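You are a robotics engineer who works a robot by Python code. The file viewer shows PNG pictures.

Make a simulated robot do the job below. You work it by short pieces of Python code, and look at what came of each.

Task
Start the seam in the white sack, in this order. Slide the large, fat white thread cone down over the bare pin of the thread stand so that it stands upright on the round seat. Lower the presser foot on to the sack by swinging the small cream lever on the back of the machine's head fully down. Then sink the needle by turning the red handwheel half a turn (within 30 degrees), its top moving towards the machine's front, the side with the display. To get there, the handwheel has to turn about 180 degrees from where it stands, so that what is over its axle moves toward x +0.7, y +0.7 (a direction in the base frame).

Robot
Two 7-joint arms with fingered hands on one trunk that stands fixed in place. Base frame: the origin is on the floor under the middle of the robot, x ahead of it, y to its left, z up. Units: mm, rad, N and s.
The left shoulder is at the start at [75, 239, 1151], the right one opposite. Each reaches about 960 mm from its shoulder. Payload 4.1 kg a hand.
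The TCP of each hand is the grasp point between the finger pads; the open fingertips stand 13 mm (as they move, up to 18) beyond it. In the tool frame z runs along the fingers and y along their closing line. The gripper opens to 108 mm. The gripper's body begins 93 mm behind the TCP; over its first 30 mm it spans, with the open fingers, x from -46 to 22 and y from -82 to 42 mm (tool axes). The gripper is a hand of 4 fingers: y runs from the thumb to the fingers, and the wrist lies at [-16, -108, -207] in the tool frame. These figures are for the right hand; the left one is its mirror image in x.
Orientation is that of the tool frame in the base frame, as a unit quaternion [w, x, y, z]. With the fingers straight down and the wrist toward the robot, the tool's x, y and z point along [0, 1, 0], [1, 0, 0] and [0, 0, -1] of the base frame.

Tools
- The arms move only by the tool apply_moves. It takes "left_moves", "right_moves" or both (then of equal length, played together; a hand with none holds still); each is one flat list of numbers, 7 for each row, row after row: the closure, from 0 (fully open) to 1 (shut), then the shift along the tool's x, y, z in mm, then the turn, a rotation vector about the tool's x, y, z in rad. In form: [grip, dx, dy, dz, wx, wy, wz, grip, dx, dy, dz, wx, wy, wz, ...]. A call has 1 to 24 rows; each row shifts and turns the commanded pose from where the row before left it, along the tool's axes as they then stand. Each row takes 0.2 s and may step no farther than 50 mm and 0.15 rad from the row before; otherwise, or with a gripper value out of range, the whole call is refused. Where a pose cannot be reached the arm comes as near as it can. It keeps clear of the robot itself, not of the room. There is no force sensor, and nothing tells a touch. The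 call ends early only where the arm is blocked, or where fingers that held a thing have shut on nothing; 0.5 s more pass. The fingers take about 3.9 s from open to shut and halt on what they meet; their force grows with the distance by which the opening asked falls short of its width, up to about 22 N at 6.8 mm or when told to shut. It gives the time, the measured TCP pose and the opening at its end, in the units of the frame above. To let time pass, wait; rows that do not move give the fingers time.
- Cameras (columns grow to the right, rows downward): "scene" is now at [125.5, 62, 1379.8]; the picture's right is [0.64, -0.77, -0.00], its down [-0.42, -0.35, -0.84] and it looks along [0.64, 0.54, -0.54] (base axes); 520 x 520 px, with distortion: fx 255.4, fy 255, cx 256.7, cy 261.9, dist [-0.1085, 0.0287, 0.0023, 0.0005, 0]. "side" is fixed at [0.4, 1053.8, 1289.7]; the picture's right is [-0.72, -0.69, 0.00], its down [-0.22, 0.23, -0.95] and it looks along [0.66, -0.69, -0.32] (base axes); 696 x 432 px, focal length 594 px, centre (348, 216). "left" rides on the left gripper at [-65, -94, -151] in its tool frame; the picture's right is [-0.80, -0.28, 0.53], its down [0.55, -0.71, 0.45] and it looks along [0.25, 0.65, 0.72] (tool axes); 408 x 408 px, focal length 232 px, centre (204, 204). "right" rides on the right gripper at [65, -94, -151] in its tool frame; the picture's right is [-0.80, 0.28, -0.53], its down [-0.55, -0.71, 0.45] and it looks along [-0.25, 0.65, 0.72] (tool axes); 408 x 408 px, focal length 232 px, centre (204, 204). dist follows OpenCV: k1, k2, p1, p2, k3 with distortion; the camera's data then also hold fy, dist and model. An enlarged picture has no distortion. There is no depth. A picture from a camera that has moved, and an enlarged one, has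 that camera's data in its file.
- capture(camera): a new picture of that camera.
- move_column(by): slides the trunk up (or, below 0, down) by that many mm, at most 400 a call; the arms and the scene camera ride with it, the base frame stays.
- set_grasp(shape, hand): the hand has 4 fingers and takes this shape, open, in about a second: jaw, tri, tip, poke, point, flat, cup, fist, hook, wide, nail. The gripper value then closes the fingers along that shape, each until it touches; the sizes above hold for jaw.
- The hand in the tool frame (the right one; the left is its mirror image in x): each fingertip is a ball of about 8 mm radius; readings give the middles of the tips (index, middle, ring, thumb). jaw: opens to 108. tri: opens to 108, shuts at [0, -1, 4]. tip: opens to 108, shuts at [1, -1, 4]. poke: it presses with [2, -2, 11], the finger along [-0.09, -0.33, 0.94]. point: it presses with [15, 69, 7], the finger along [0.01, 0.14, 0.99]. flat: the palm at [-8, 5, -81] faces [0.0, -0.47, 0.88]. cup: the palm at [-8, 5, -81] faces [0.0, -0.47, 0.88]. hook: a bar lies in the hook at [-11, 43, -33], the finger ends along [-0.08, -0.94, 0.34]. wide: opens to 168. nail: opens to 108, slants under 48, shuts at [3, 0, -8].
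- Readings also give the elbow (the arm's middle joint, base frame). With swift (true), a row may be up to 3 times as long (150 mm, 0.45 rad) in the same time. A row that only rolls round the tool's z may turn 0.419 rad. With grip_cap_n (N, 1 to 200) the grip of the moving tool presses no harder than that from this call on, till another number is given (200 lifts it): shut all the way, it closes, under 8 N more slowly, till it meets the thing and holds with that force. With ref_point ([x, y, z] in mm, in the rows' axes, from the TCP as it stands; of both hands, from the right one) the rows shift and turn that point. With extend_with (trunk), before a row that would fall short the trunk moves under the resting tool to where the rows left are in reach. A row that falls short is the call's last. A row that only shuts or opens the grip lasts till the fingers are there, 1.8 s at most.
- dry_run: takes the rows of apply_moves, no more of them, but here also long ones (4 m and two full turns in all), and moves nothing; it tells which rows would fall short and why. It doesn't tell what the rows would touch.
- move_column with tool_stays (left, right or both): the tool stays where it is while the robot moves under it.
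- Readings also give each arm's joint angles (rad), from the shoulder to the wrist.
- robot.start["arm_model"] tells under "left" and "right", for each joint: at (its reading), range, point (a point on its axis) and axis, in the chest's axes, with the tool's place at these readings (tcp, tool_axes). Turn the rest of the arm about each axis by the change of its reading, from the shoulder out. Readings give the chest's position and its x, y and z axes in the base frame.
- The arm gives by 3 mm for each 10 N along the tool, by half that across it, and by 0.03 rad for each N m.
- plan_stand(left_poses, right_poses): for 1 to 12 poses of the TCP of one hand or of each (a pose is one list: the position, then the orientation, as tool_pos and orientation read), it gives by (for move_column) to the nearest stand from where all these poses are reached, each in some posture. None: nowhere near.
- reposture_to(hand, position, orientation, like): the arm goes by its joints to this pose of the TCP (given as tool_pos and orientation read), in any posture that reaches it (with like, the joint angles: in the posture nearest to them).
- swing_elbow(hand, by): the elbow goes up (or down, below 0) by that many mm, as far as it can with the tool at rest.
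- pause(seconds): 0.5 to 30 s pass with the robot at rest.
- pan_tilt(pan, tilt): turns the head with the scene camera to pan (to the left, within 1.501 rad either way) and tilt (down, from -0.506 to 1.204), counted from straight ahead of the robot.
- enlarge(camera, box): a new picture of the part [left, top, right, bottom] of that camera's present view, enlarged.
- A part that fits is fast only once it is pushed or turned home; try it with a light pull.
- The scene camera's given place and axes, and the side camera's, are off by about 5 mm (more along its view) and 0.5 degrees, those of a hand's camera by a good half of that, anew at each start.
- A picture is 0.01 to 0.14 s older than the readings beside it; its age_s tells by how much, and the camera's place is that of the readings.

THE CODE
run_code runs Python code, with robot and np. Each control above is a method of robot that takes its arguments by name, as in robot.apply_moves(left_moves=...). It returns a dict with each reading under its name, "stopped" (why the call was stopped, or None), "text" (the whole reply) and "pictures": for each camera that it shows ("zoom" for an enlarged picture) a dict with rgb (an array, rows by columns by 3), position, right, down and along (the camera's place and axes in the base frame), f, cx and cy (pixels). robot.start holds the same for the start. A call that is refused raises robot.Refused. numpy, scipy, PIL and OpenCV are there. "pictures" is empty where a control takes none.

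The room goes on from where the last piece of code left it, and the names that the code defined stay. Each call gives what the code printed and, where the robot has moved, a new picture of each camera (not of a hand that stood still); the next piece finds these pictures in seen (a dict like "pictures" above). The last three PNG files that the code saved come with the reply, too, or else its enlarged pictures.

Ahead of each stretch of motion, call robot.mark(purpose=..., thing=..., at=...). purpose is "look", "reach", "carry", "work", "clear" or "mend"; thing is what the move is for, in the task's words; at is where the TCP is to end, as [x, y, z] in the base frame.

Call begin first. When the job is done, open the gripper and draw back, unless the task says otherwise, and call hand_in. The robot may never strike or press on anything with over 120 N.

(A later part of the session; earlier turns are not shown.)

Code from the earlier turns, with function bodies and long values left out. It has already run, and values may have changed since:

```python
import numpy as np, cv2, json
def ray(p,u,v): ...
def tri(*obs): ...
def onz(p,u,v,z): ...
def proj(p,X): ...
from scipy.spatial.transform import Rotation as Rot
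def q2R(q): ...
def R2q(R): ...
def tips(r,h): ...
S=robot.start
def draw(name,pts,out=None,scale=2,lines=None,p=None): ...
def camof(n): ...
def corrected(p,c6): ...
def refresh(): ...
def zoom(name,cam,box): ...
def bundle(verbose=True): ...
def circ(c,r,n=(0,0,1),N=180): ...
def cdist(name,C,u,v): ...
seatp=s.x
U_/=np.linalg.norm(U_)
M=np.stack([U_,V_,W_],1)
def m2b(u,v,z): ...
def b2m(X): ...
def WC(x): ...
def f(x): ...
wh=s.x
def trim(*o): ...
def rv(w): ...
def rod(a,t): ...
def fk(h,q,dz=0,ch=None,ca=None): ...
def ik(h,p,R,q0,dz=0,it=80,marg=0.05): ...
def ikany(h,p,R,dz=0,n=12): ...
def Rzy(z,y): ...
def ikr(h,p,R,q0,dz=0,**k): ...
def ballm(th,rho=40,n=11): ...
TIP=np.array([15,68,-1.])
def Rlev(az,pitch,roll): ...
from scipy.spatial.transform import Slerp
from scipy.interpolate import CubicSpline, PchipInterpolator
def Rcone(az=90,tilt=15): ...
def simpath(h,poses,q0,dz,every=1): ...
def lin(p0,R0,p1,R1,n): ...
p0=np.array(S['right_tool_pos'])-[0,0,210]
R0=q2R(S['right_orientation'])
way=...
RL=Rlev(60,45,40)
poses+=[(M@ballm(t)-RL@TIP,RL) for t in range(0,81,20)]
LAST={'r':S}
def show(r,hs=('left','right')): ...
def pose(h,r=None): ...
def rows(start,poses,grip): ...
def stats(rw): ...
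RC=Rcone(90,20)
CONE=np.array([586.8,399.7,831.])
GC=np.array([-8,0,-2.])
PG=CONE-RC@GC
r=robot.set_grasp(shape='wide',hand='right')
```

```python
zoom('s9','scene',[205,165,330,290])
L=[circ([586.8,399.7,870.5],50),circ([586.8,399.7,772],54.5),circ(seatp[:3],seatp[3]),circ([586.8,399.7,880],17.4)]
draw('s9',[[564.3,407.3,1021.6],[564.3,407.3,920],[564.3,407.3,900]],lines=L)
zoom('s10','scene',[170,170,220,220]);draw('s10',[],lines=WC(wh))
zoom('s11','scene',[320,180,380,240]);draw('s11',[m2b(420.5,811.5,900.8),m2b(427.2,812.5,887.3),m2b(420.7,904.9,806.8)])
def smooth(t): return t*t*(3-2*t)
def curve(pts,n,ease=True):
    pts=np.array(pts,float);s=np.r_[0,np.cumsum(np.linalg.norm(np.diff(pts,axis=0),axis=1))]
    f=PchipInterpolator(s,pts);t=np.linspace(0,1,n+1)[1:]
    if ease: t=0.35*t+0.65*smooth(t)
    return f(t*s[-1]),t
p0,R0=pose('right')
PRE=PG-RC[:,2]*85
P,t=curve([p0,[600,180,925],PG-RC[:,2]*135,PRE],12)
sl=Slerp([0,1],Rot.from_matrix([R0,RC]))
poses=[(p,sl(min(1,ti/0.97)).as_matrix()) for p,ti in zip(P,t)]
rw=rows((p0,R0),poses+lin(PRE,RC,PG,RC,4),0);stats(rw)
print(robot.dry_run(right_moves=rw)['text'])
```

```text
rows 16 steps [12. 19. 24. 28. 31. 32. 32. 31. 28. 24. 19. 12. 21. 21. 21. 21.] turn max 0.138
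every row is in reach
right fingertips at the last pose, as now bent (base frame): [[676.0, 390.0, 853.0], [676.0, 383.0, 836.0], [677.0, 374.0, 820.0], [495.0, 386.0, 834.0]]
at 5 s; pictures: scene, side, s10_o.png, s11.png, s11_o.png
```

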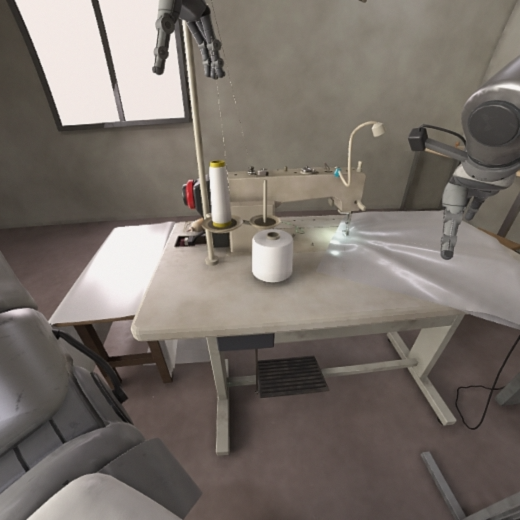

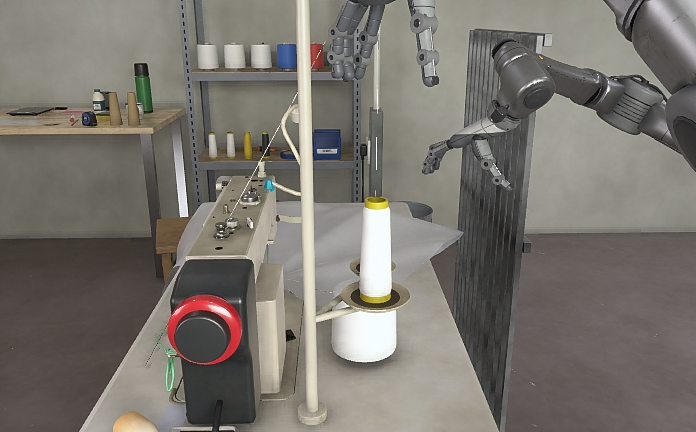

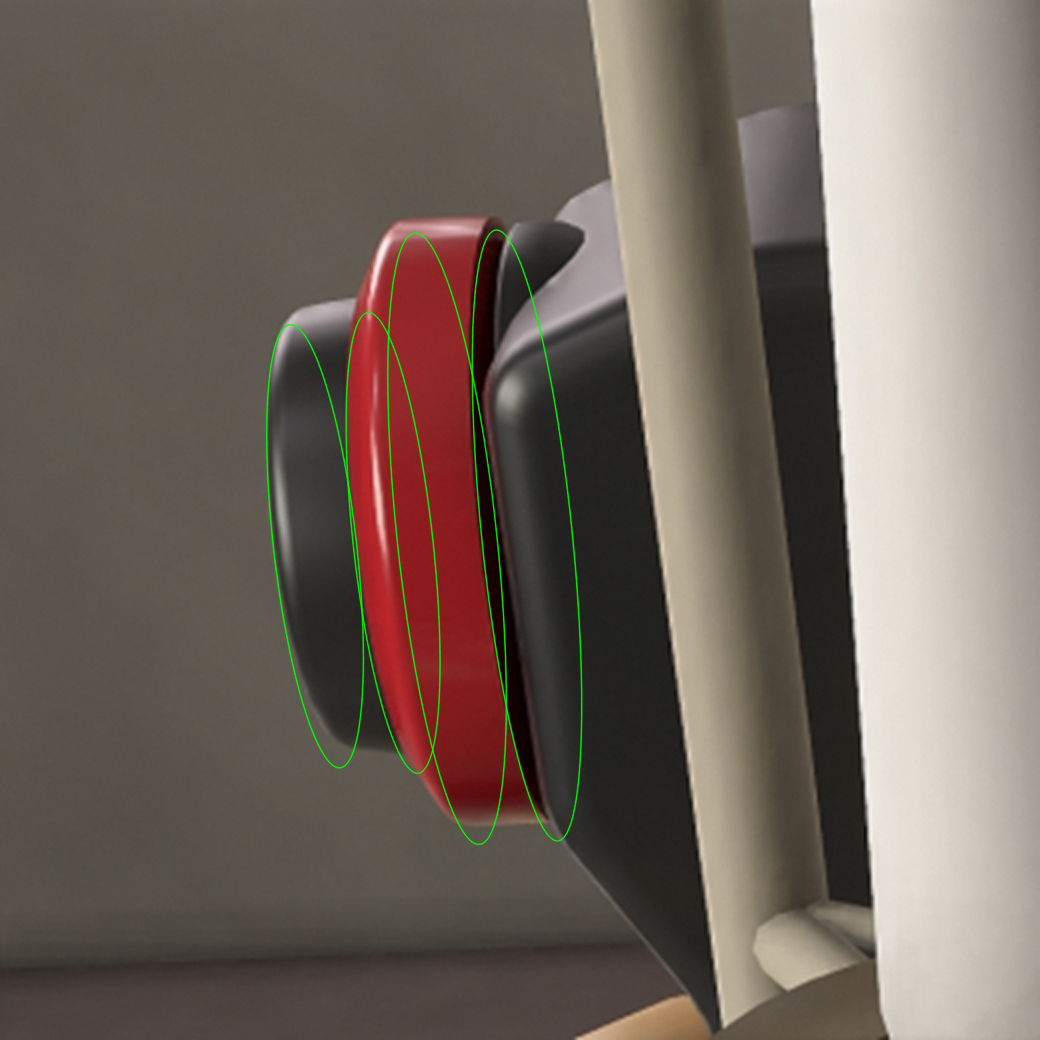

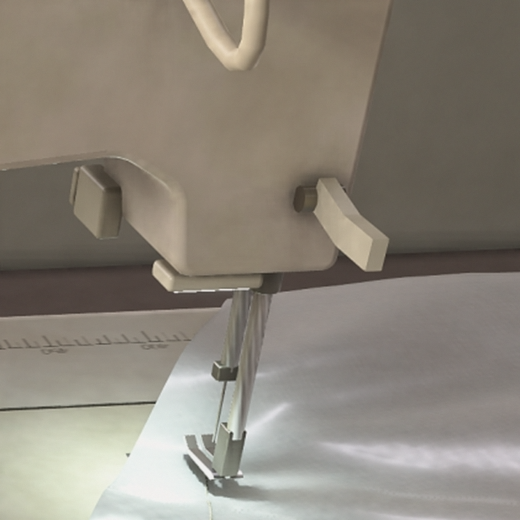

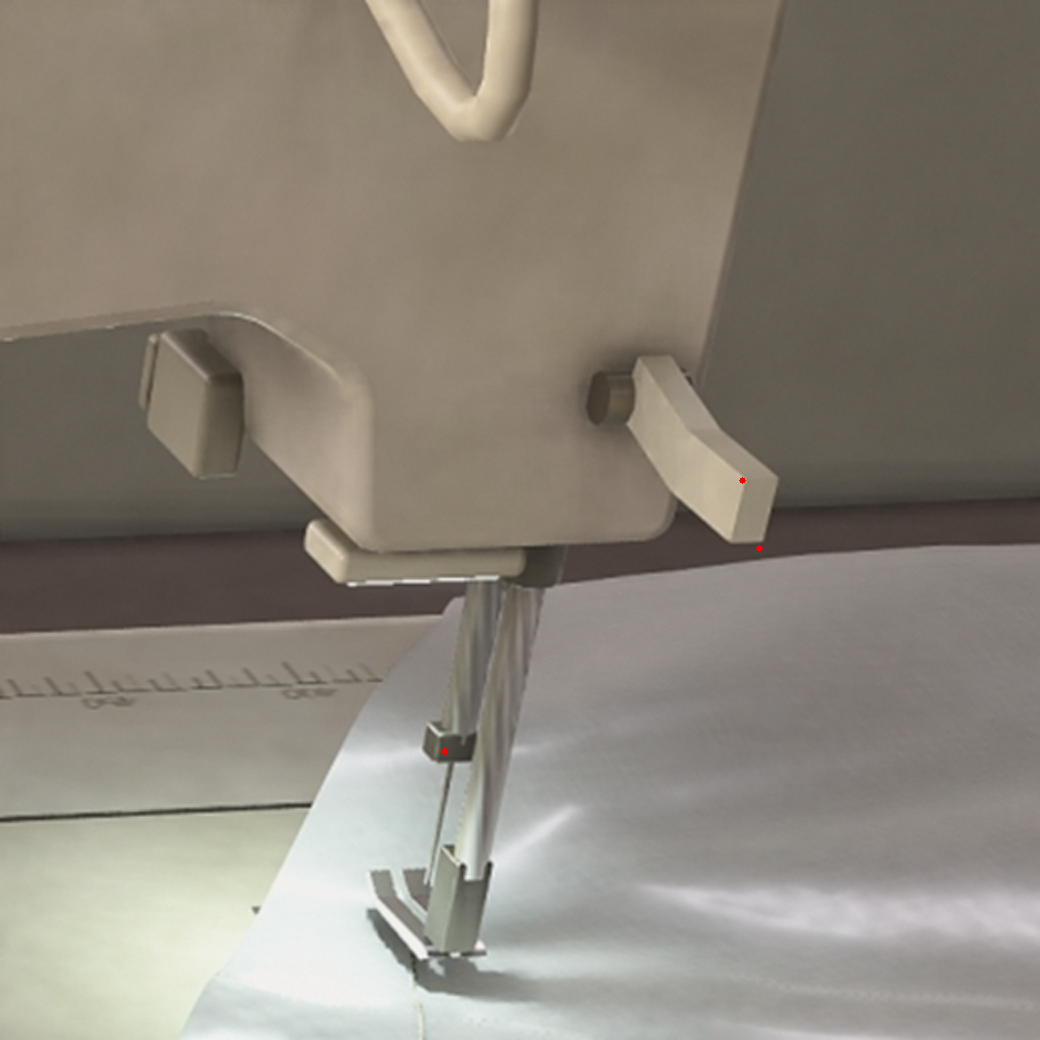

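View /workdir/runs/start0/s9_o.png

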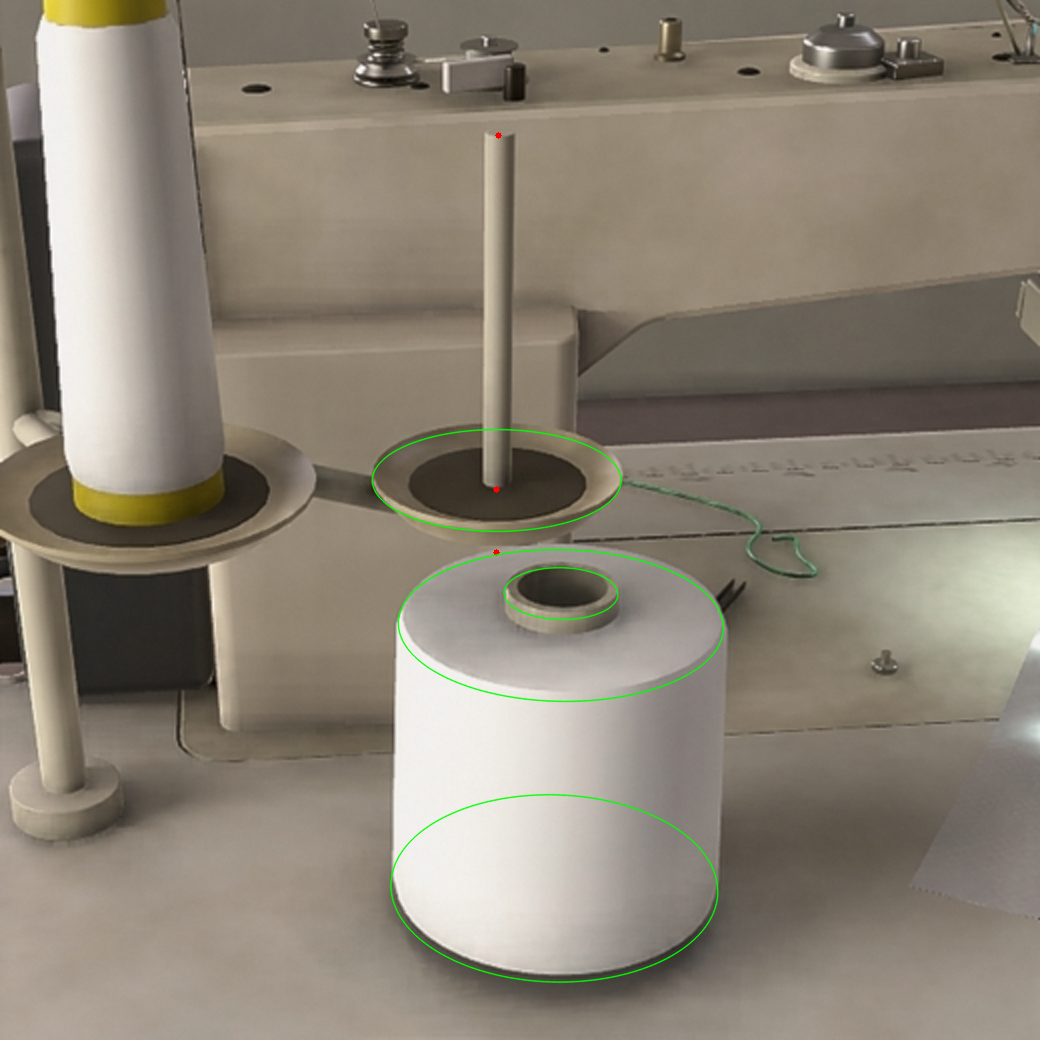

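```python
CMD={}
def move(h,poses,grip,**k):
    rw=rows(CMD.get(h) or pose(h),poses,grip);stats(rw)
    r=robot.apply_moves(**{h+'_moves':rw},**k)
    CMD[h]=(np.array(poses[-1][0],float),poses[-1][1]);show(r,[h])
    p,R=pose(h);print('  err',(p-CMD[h][0]).round(1),np.degrees(Rot.from_matrix(R@CMD[h][1].T).as_rotvec()).round(2))
    if r['stopped']: print(r['text'])
    return r
p0,R0=pose('right')
P,t=curve([p0,[600,180,925],PG-RC[:,2]*135,PRE,PG],16)
poses=[(p,sl(min(1,ti/0.72)).as_matrix()) for p,ti in zip(P,t)]
r=move('right',poses,0)
print(r['text'])
zoom('s12','scene',[205,165,365,325])
zoom('d8','side',[310,230,560,400])
zoom('l5','left',[260,170,408,318])
```

```text
rows 16 steps [11. 16. 20. 24. 27. 29. 30. 31. 31. 30. 29. 27. 24. 20. 16. 11.] turn max 0.14
t 8.8 stopped None chest [3.6, 1.7, 943.1]
right [583.9, 403.8, 838.7] [-0.404, 0.578, 0.581, 0.406] open 167.3 wide 
  tips [[9.0, 91.8, -19.3], [-10.2, 90.7, -19.0], [-28.2, 92.2, -23.0], [-10.2, -89.9, -16.5]] 
  q [1.358, 0.037, -0.979, 1.356, -2.754, 0.771, -0.962] elbow [450.1, -132.5, 864.7]
  err [-2.9 -0.5  0.9] [-0.1  -0.27  0.11]
time: 8.8
left_tool_pos: [462.6, 493.6, 1227.6]
left_orientation: [0.0, 0.707, 0.707, -0.001]
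left_opening: 107.5
left_shape: jaw
left_fingertips: [[-8.8, 61.9, 4.5], [9.8, 62.2, 4.1], [27.8, 62.4, -0.5], [7.2, -60.9, 1.6]]
left_joint angles: [0.077, 2.328, 0.581, 1.396, 2.187, -1.557, 0.267]
left_elbow: [84.0, 506.1, 1219.8]
right_tool_pos: [583.9, 403.8, 838.7]
right_orientation: [-0.404, 0.578, 0.581, 0.406]
right_opening: 167.3
right_shape: wide
right_fingertips: [[9.0, 91.8, -19.3], [-10.2, 90.7, -19.0], [-28.2, 92.2, -23.0], [-10.2, -89.9, -16.5]]
right_joint angles: [1.358, 0.037, -0.979, 1.356, -2.754, 0.771, -0.962]
right_elbow: [450.1, -132.5, 864.7]
right joints allow a turn about the tool's z of: [1.396, -0.175]
trunk travel left (down, up): [-448.0, 492.0]
chest position: [3.6, 1.7, 943.1]
chest axes: [[1.0, 0.0, -0.0033], [0.0, 1.0, -0.0026], [0.0033, 0.0026, 1.0]]
head pan, tilt: [0.696, 0.571]
at 9 s; pictures: scene, right, side, s12.png, d8.png, l5.png
```

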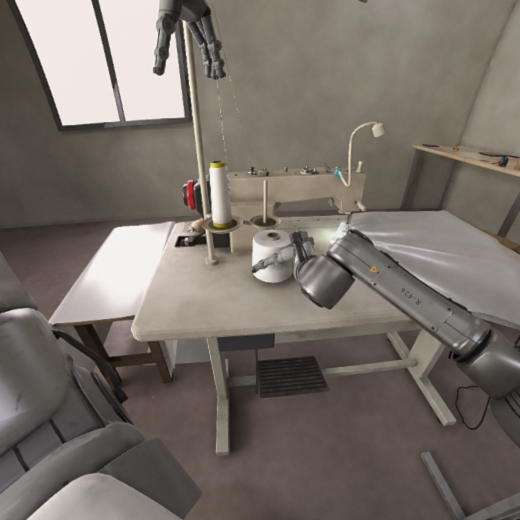

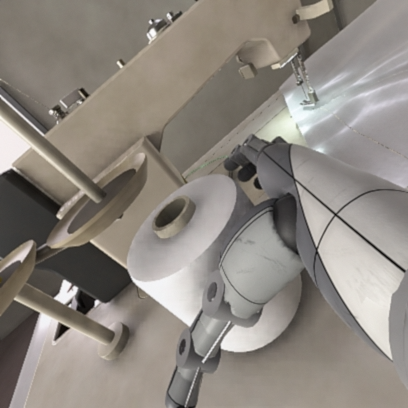

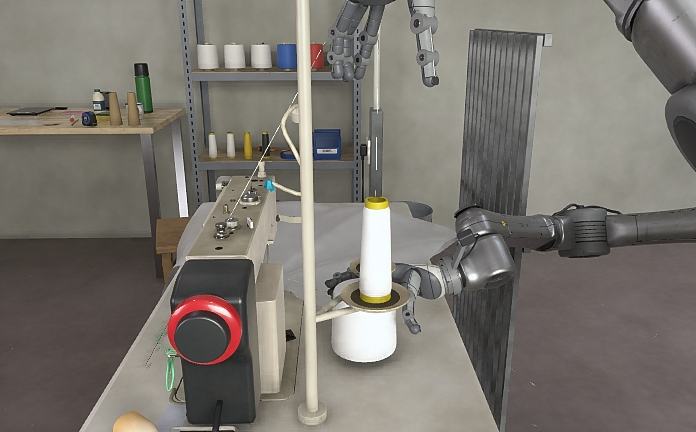

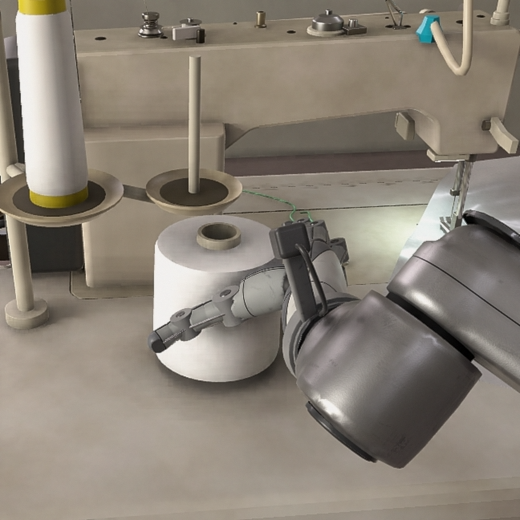

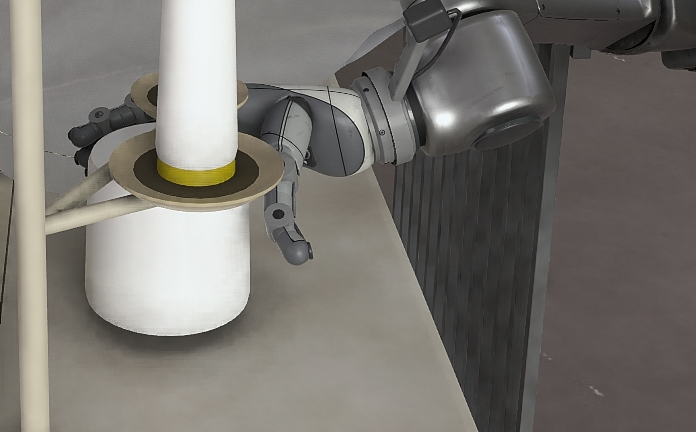

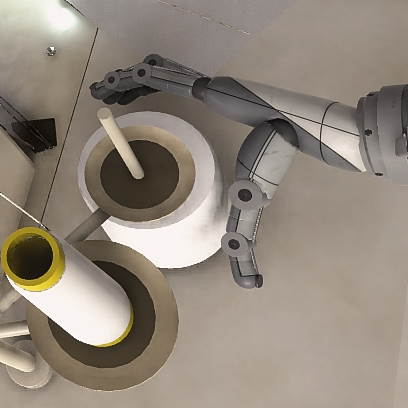

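```python
zoom('r4','right',[20,120,320,380])
L=[circ([586.8,399.7,871.5],50),circ([586.8,399.7,773],54.5),circ(seatp[:3],seatp[3]),circ([586.8,399.7,881],17.4)]
draw('r4',[[564.3,407.3,1021.6],[564.3,407.3,920],[564.3,407.3,900]],lines=L)
zoom('r5','right',[260,0,370,115]);draw('r5',[m2b(420.5,811.5,900.8),m2b(427.2,812.5,887.3),m2b(420.7,904.9,806.8),m2b(415,861.1,898.8)])
```

```text
at 9 s; pictures: r4_o.png, r5.png, r5_o.png
```

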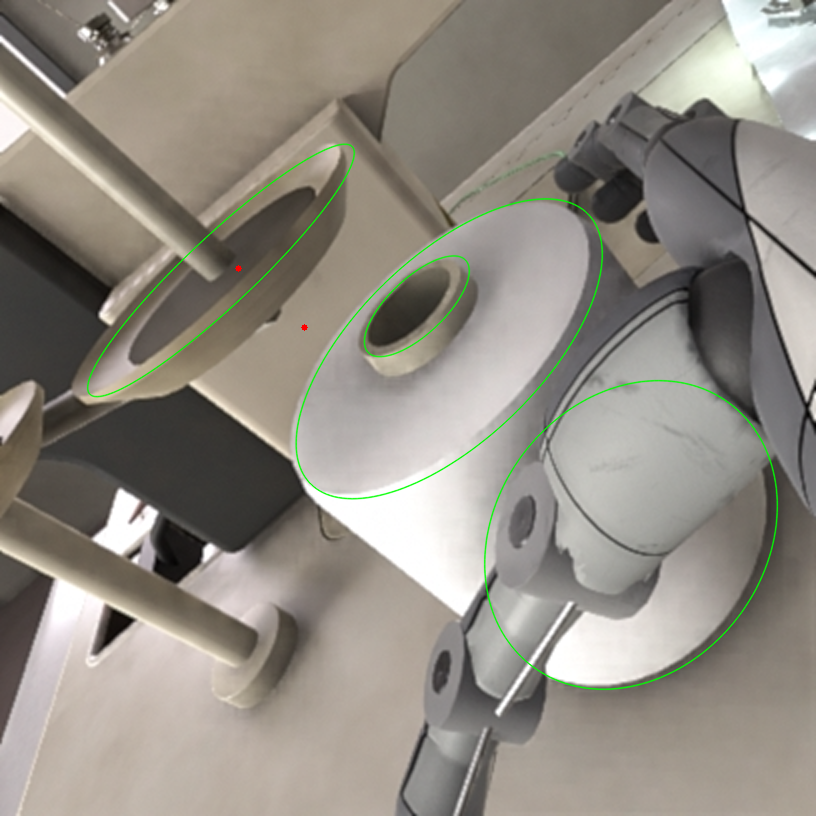

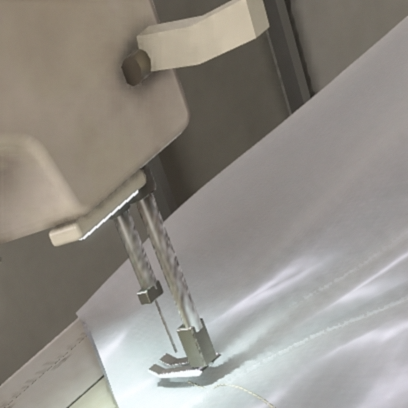

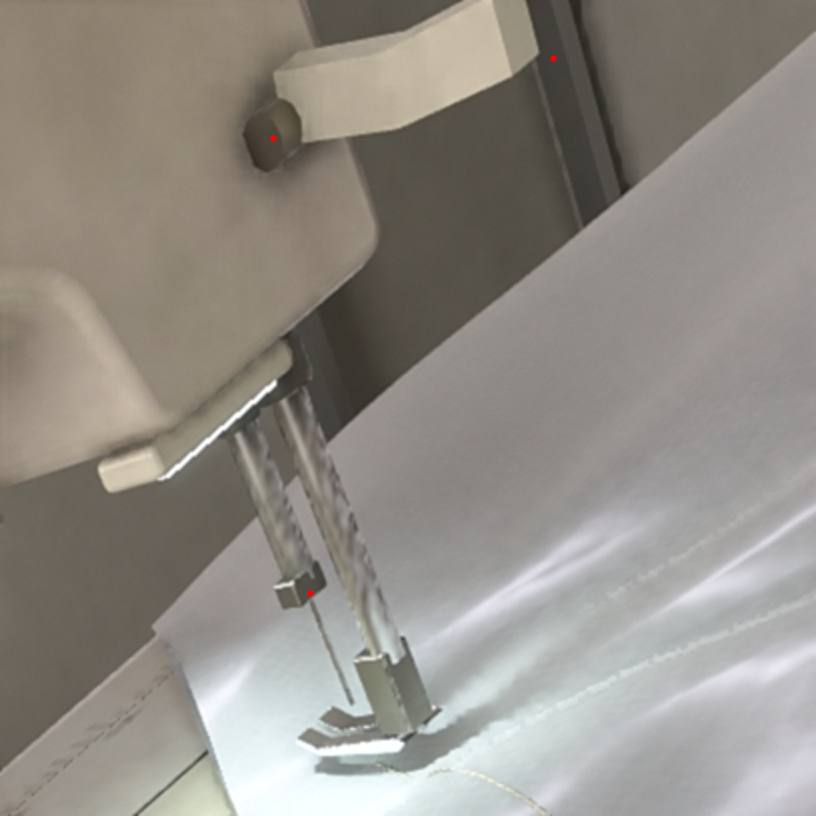

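```python
pg=CMD['right'][0]+[1,4,-1]
r=move('right',[(pg,RC),(pg,RC)],[0.2,1])
zoom('r6','right',[20,120,320,380]);draw('r6',[],lines=L)
zoom('l6','left',[260,170,408,318]);draw('l6',tips(r,'right'),lines=L)
print(tips(r,'right').round(1))
```

```text
rows 2 steps [4. 0.] turn max 0.0
t 12.1 stopped None chest [3.6, 1.8, 943.1]
right [586.0, 405.9, 835.9] [-0.403, 0.578, 0.581, 0.407] open 98.4 wide 
  tips [[7.6, 60.6, 1.6], [-9.5, 59.2, 4.6], [-26.9, 58.9, 0.6], [-6.9, -57.0, 3.2]] 
  q [1.36, 0.028, -0.979, 1.342, -2.759, 0.764, -0.96] elbow [452.6, -129.4, 865.3]
  err [-1.8 -2.4 -0.9] [-0.1  -0.4   0.01]
[[646.6 410.  842.9]
 [645.3 407.  825.8]
 [645.1 397.2 810.8]
 [529.1 406.5 827.9]]
at 12 s; pictures: scene, right, side, r6_o.png, l6.png, l6_o.png
```

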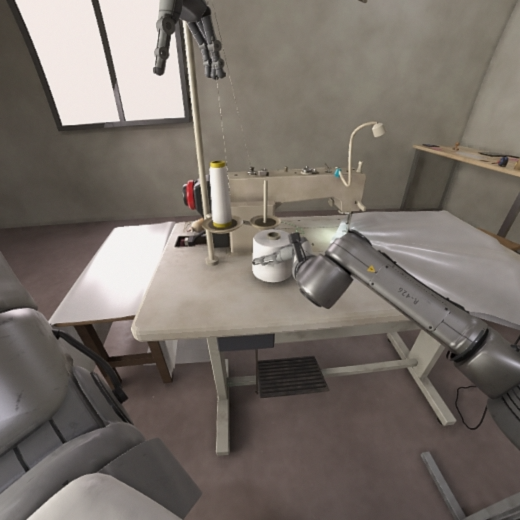

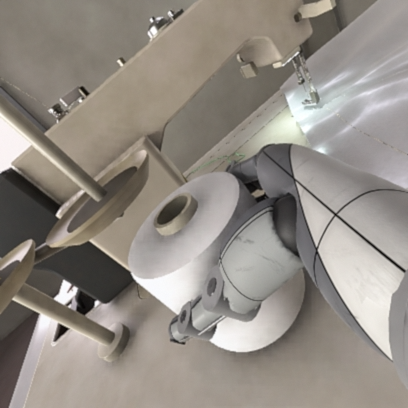

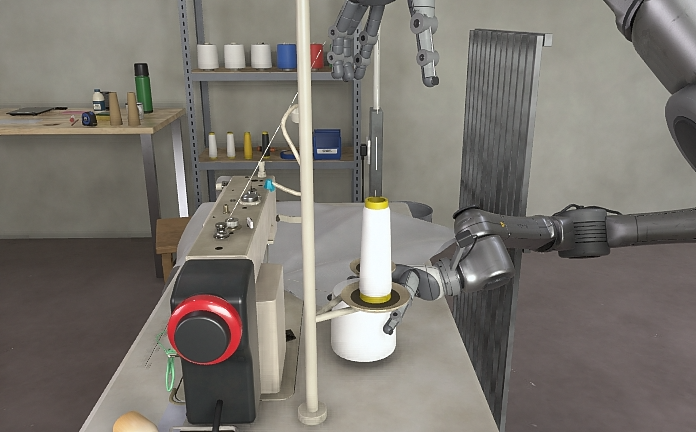

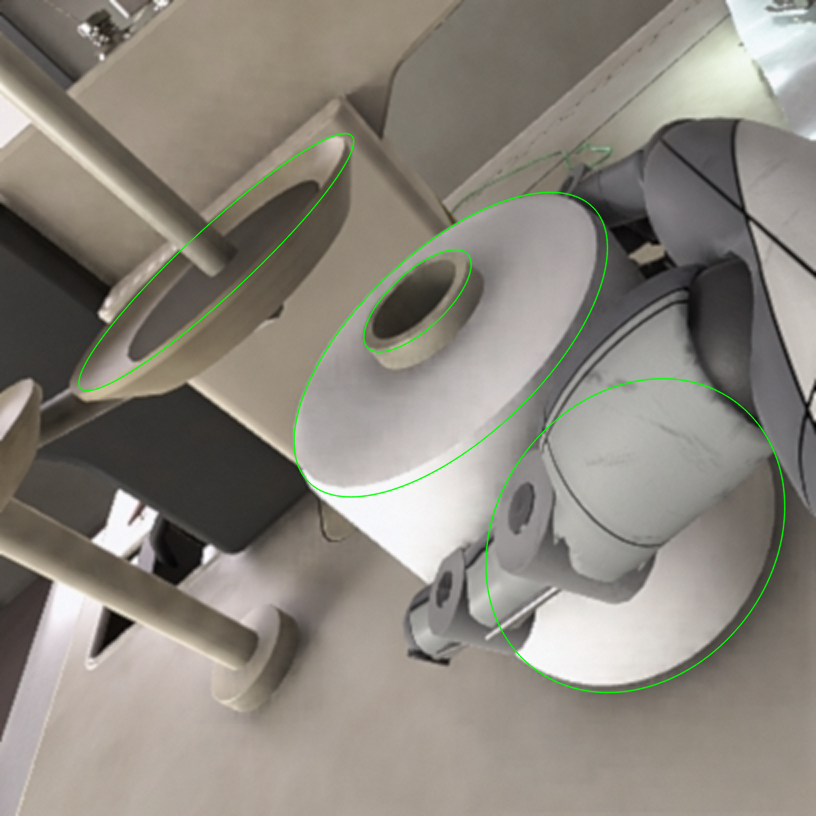

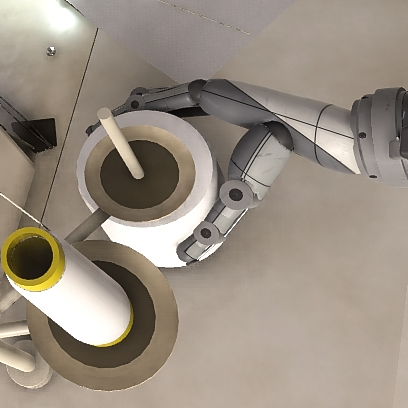

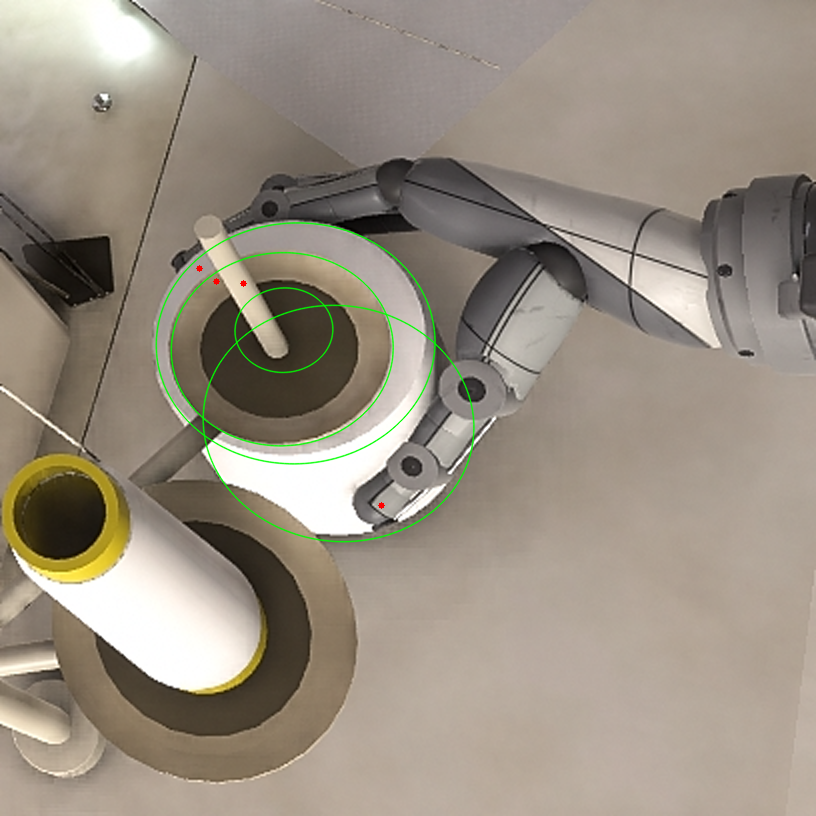

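```python
PGm,RGm=pose('right');PGc=CMD['right'][0].copy()
C0=np.array([586.3,399.7,0])
PIN=np.array([563.8,407.3,0])
robot.mark(purpose='carry',thing='large white thread cone',at=[float(x) for x in PGm+PIN-C0+[0,0,163]])
W1=np.array([[586.3,399.7,0],[586.3,394,10],[587,350,15],[587,310,26],[586,296,48]])
P,t=curve(PGc+W1-C0,8)
r=move('right',[(p,RC) for p in P],1)
def heldlines():
    p,R=pose('right');return [(l-PGm)@RGm@R.T+p for l in (L[0],L[1],L[3])]
zoom('r7','right',[20,120,320,380]);draw('r7',[],lines=heldlines())
zoom('d9','side',[330,200,530,380]);draw('d9',[],lines=heldlines())
```

```text
rows 8 steps [10. 11. 19. 21. 21. 16. 14. 10.] turn max 0.0
t 14.2 stopped None chest [4.1, 1.5, 943.0]
right [585.8, 304.2, 884.1] [-0.404, 0.579, 0.58, 0.407] open 98.5 wide 
  tips [[9.0, 59.6, 3.1], [-10.1, 58.7, 5.6], [-26.5, 57.7, 0.0], [-6.2, -58.4, 2.1]] 
  q [1.339, 0.295, -0.937, 1.651, -2.611, 0.859, -0.981] elbow [468.6, -227.8, 882.3]
  err [-1.7 -0.4 -0.7] [-0.04 -0.25 -0.07]
at 14 s; pictures: scene, right, side, r7_o.png, d9.png, d9_o.png
```

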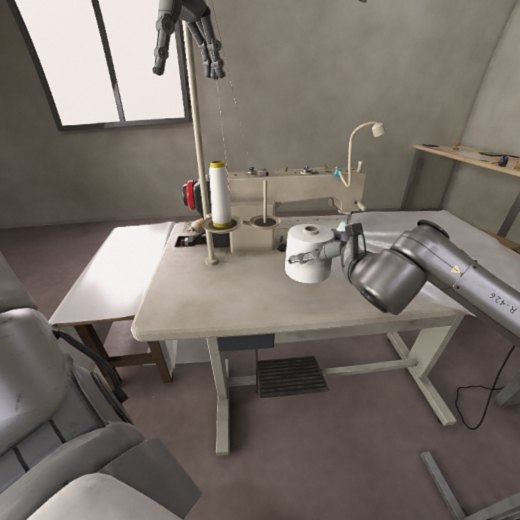

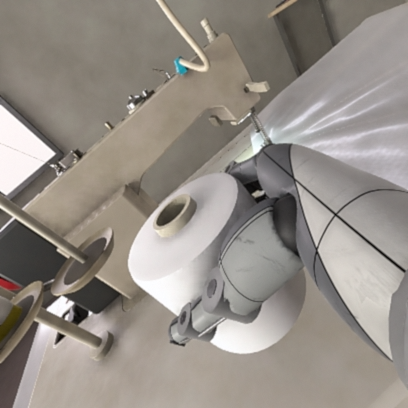

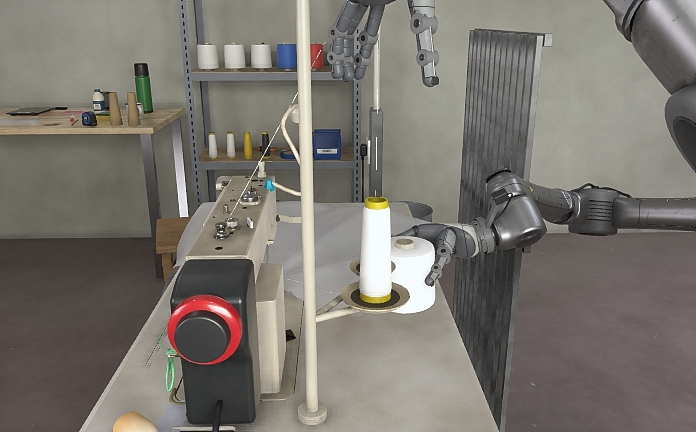

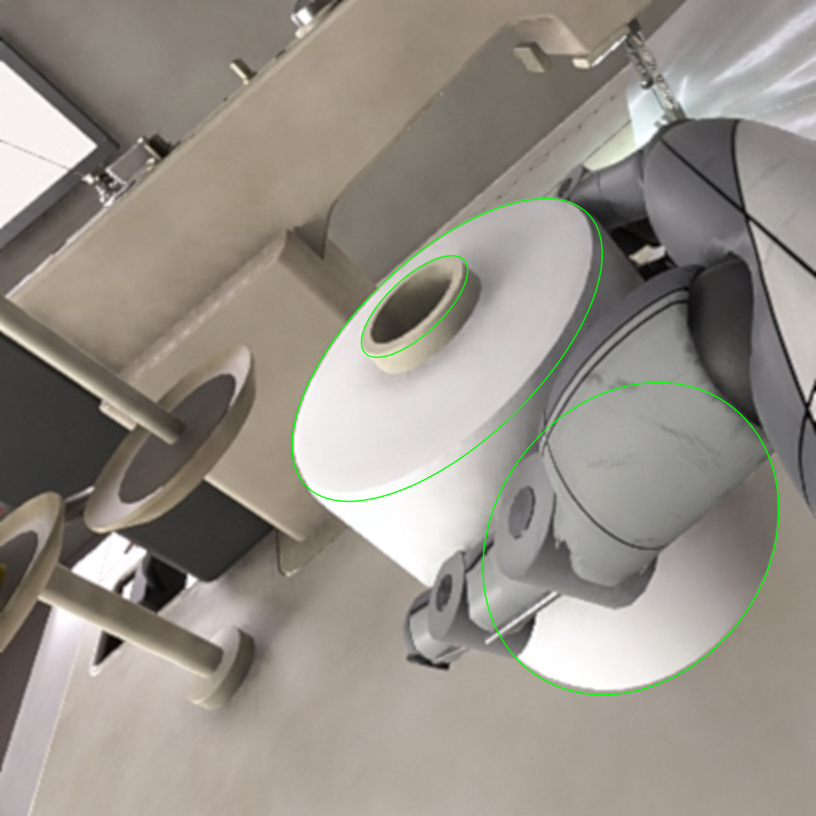

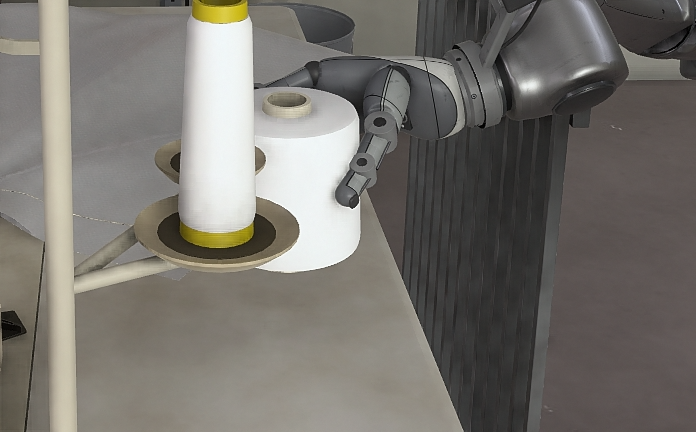

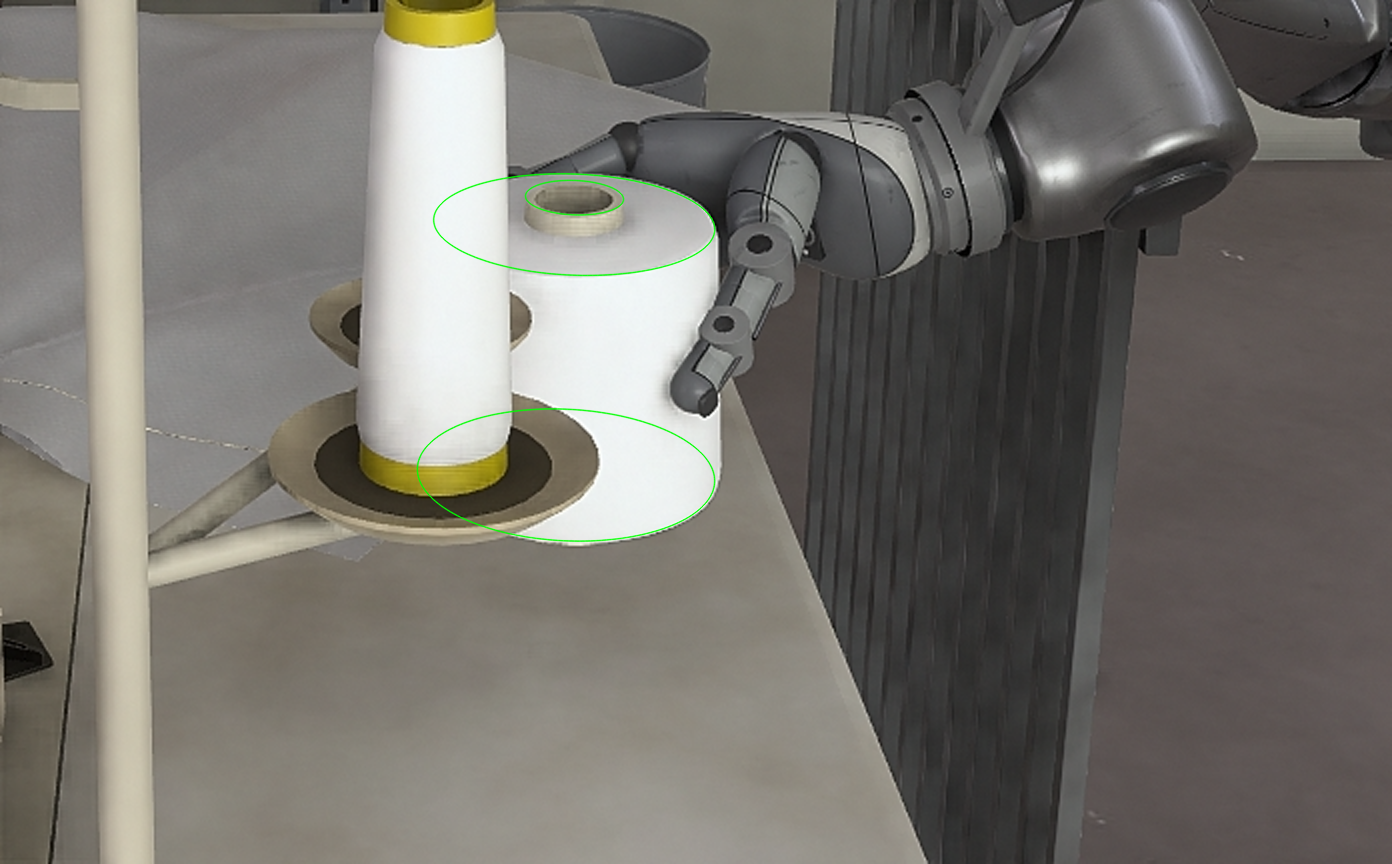

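```python
zoom('r8','right',[225,65,295,135])
W2=np.array([[586,296,48],[582,298,170],[576,316,255],[569,360,286],[563.8,407.3,287]])
P,t=curve(PGc+W2-C0,14)
r=move('right',[(p,RC) for p in P],1)
def heldlines():
    p,R=pose('right');return [(l-PGm)@RGm@R.T+p for l in (L[0],L[1],L[3],circ([586.8,399.7,757],25),np.array([[586.8,399.7,880],[586.8,399.7,640]]))]
zoom('s13','scene',[205,100,335,230]);draw('s13',[],lines=heldlines())
zoom('d10','side',[290,110,490,290]);draw('d10',[],lines=heldlines())
zoom('l7','left',[215,105,365,255]);draw('l7',[],lines=heldlines())
draw('s13',[],lines=heldlines());draw('d10',[],lines=heldlines());draw('l7',[],lines=heldlines())
```

```text
rows 14 steps [11. 16. 21. 24. 27. 28. 31. 31. 25. 28. 25. 19. 16. 11.] turn max 0.0
t 18.2 stopped None chest [3.5, 2.5, 941.1]
right [561.5, 414.9, 1123.2] [-0.405, 0.578, 0.58, 0.407] open 96.0 wide 
  tips [[9.1, 59.4, 3.4], [-9.4, 56.9, 5.3], [-27.0, 58.5, 1.1], [-6.7, -56.7, 1.3]] 
  q [1.868, 0.105, -0.771, 1.141, -2.258, 0.942, -1.145] elbow [439.2, -99.1, 1065.3]
  err [-3.8 -1.  -0.6] [ 0.08 -0.23  0.04]
at 18 s; pictures: scene, right, side, s13_o.png, d10_o.png, l7_o.png
```

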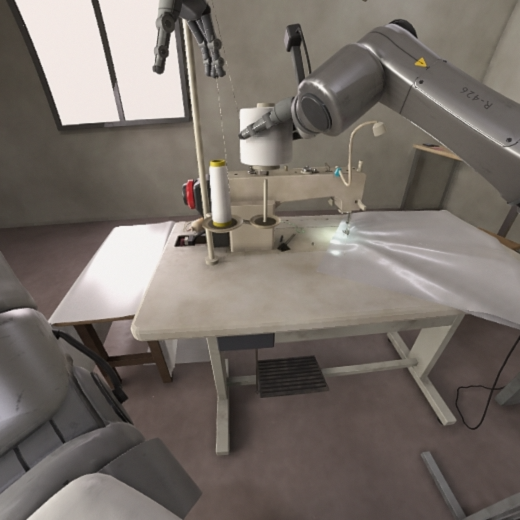

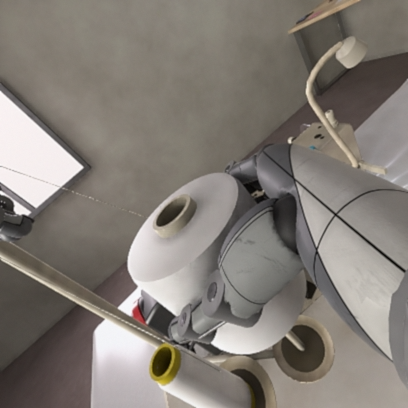

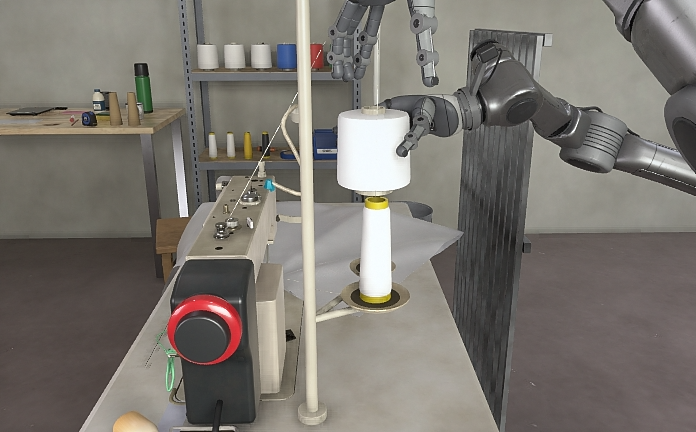

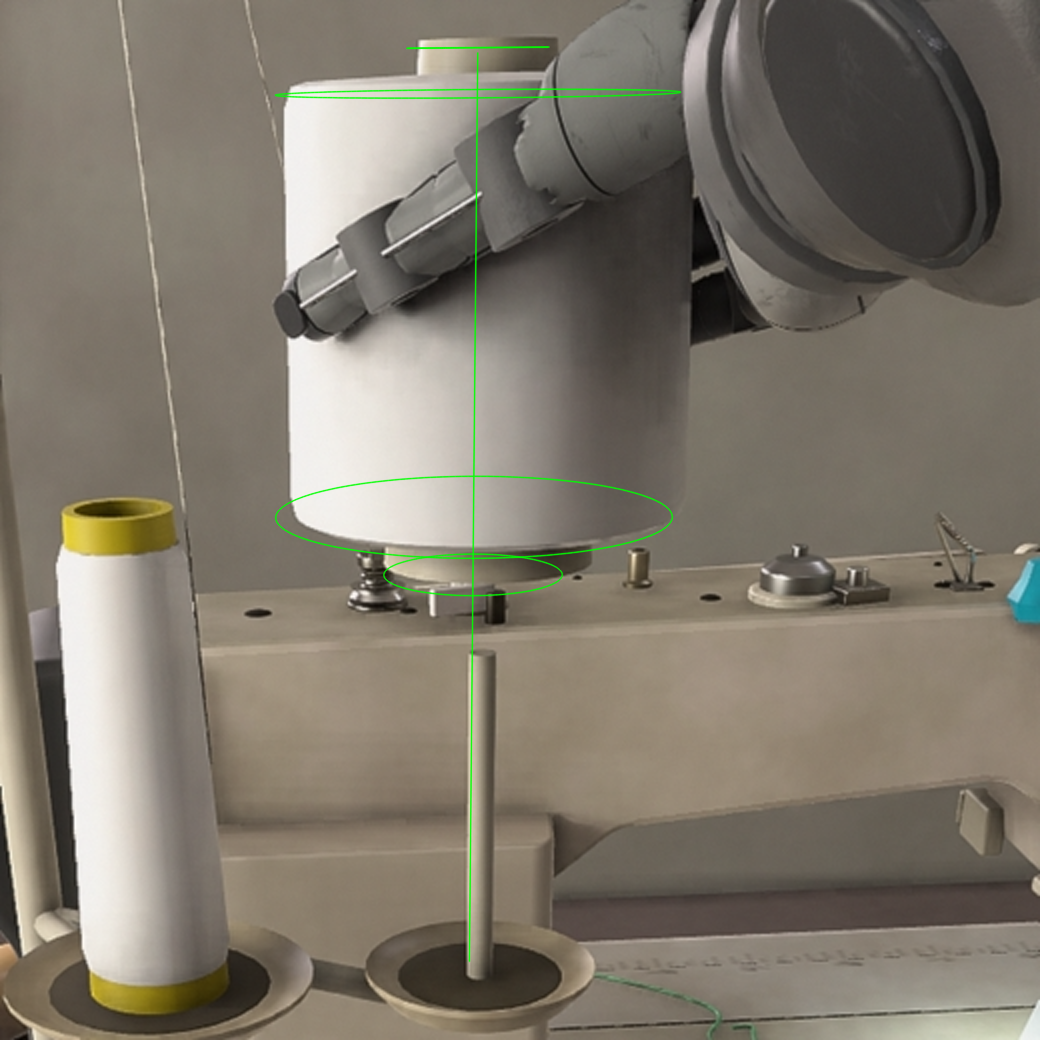

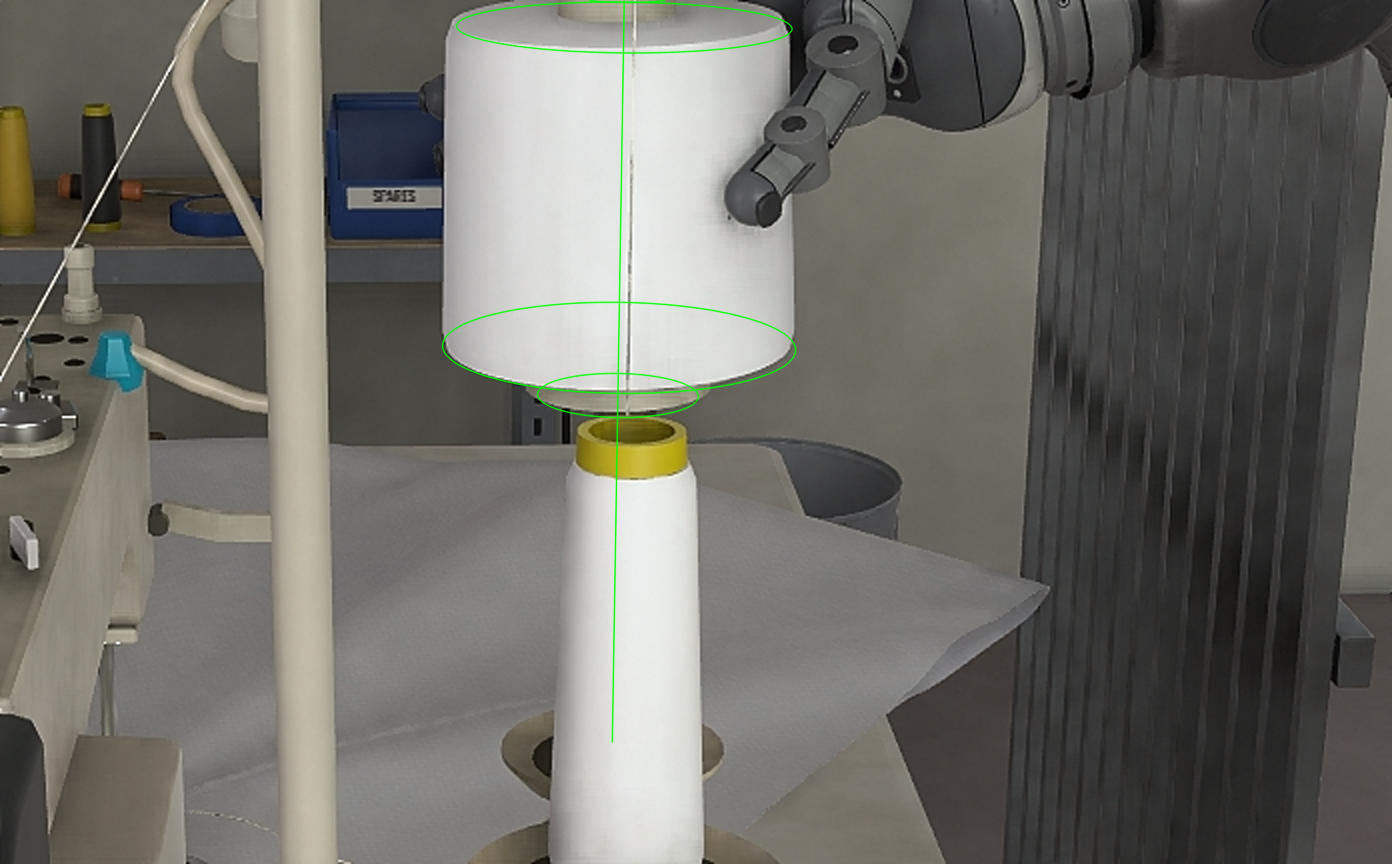

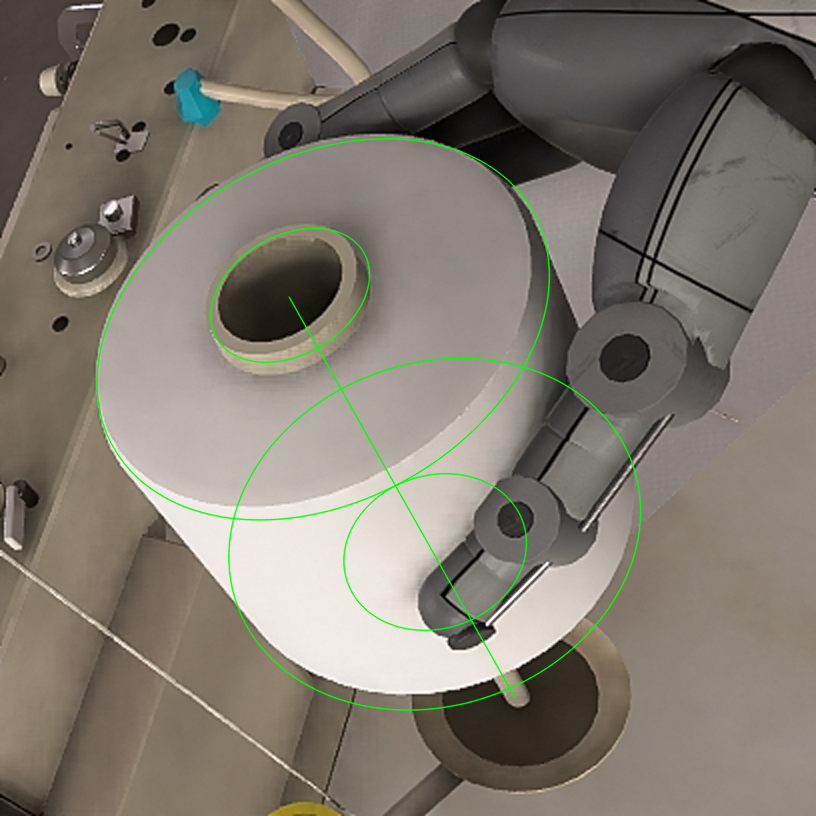

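```python
pc=CMD['right'][0]
P,t=curve([pc,pc-1.5*U_+[0,0,-22],pc-2.2*U_+[-0.5,0,-124]],10)
r=move('right',[(p,RC) for p in P],1)
zoom('s14','scene',[220,150,310,240]);draw('s14',[],lines=heldlines())
zoom('d11','side',[300,175,460,305]);draw('d11',[],lines=heldlines())
zoom('r9','right',[20,120,320,380]);draw('r9',[],lines=heldlines())
draw('s14',[]);draw('d11',[]);draw('r9',[],lines=heldlines())
```

```text
rows 10 steps [ 7. 10. 13. 15. 16. 16. 15. 13. 10.  7.] turn max 0.0
t 20.7 stopped None chest [3.6, 2.5, 940.6]
right [560.5, 415.1, 1000.2] [-0.405, 0.578, 0.58, 0.407] open 96.1 wide 
  tips [[9.1, 59.4, 3.4], [-9.4, 56.9, 5.3], [-27.0, 58.5, 1.1], [-6.7, -56.7, 1.3]] 
  q [1.714, 0.106, -0.944, 1.325, -2.457, 0.878, -0.918] elbow [452.4, -116.5, 1001.4]
  err [-2.7 -2.4  0.4] [ 0.08 -0.23  0.04]
at 21 s; pictures: scene, right, side, s14_o.png, d11_o.png, r9_o.png
```

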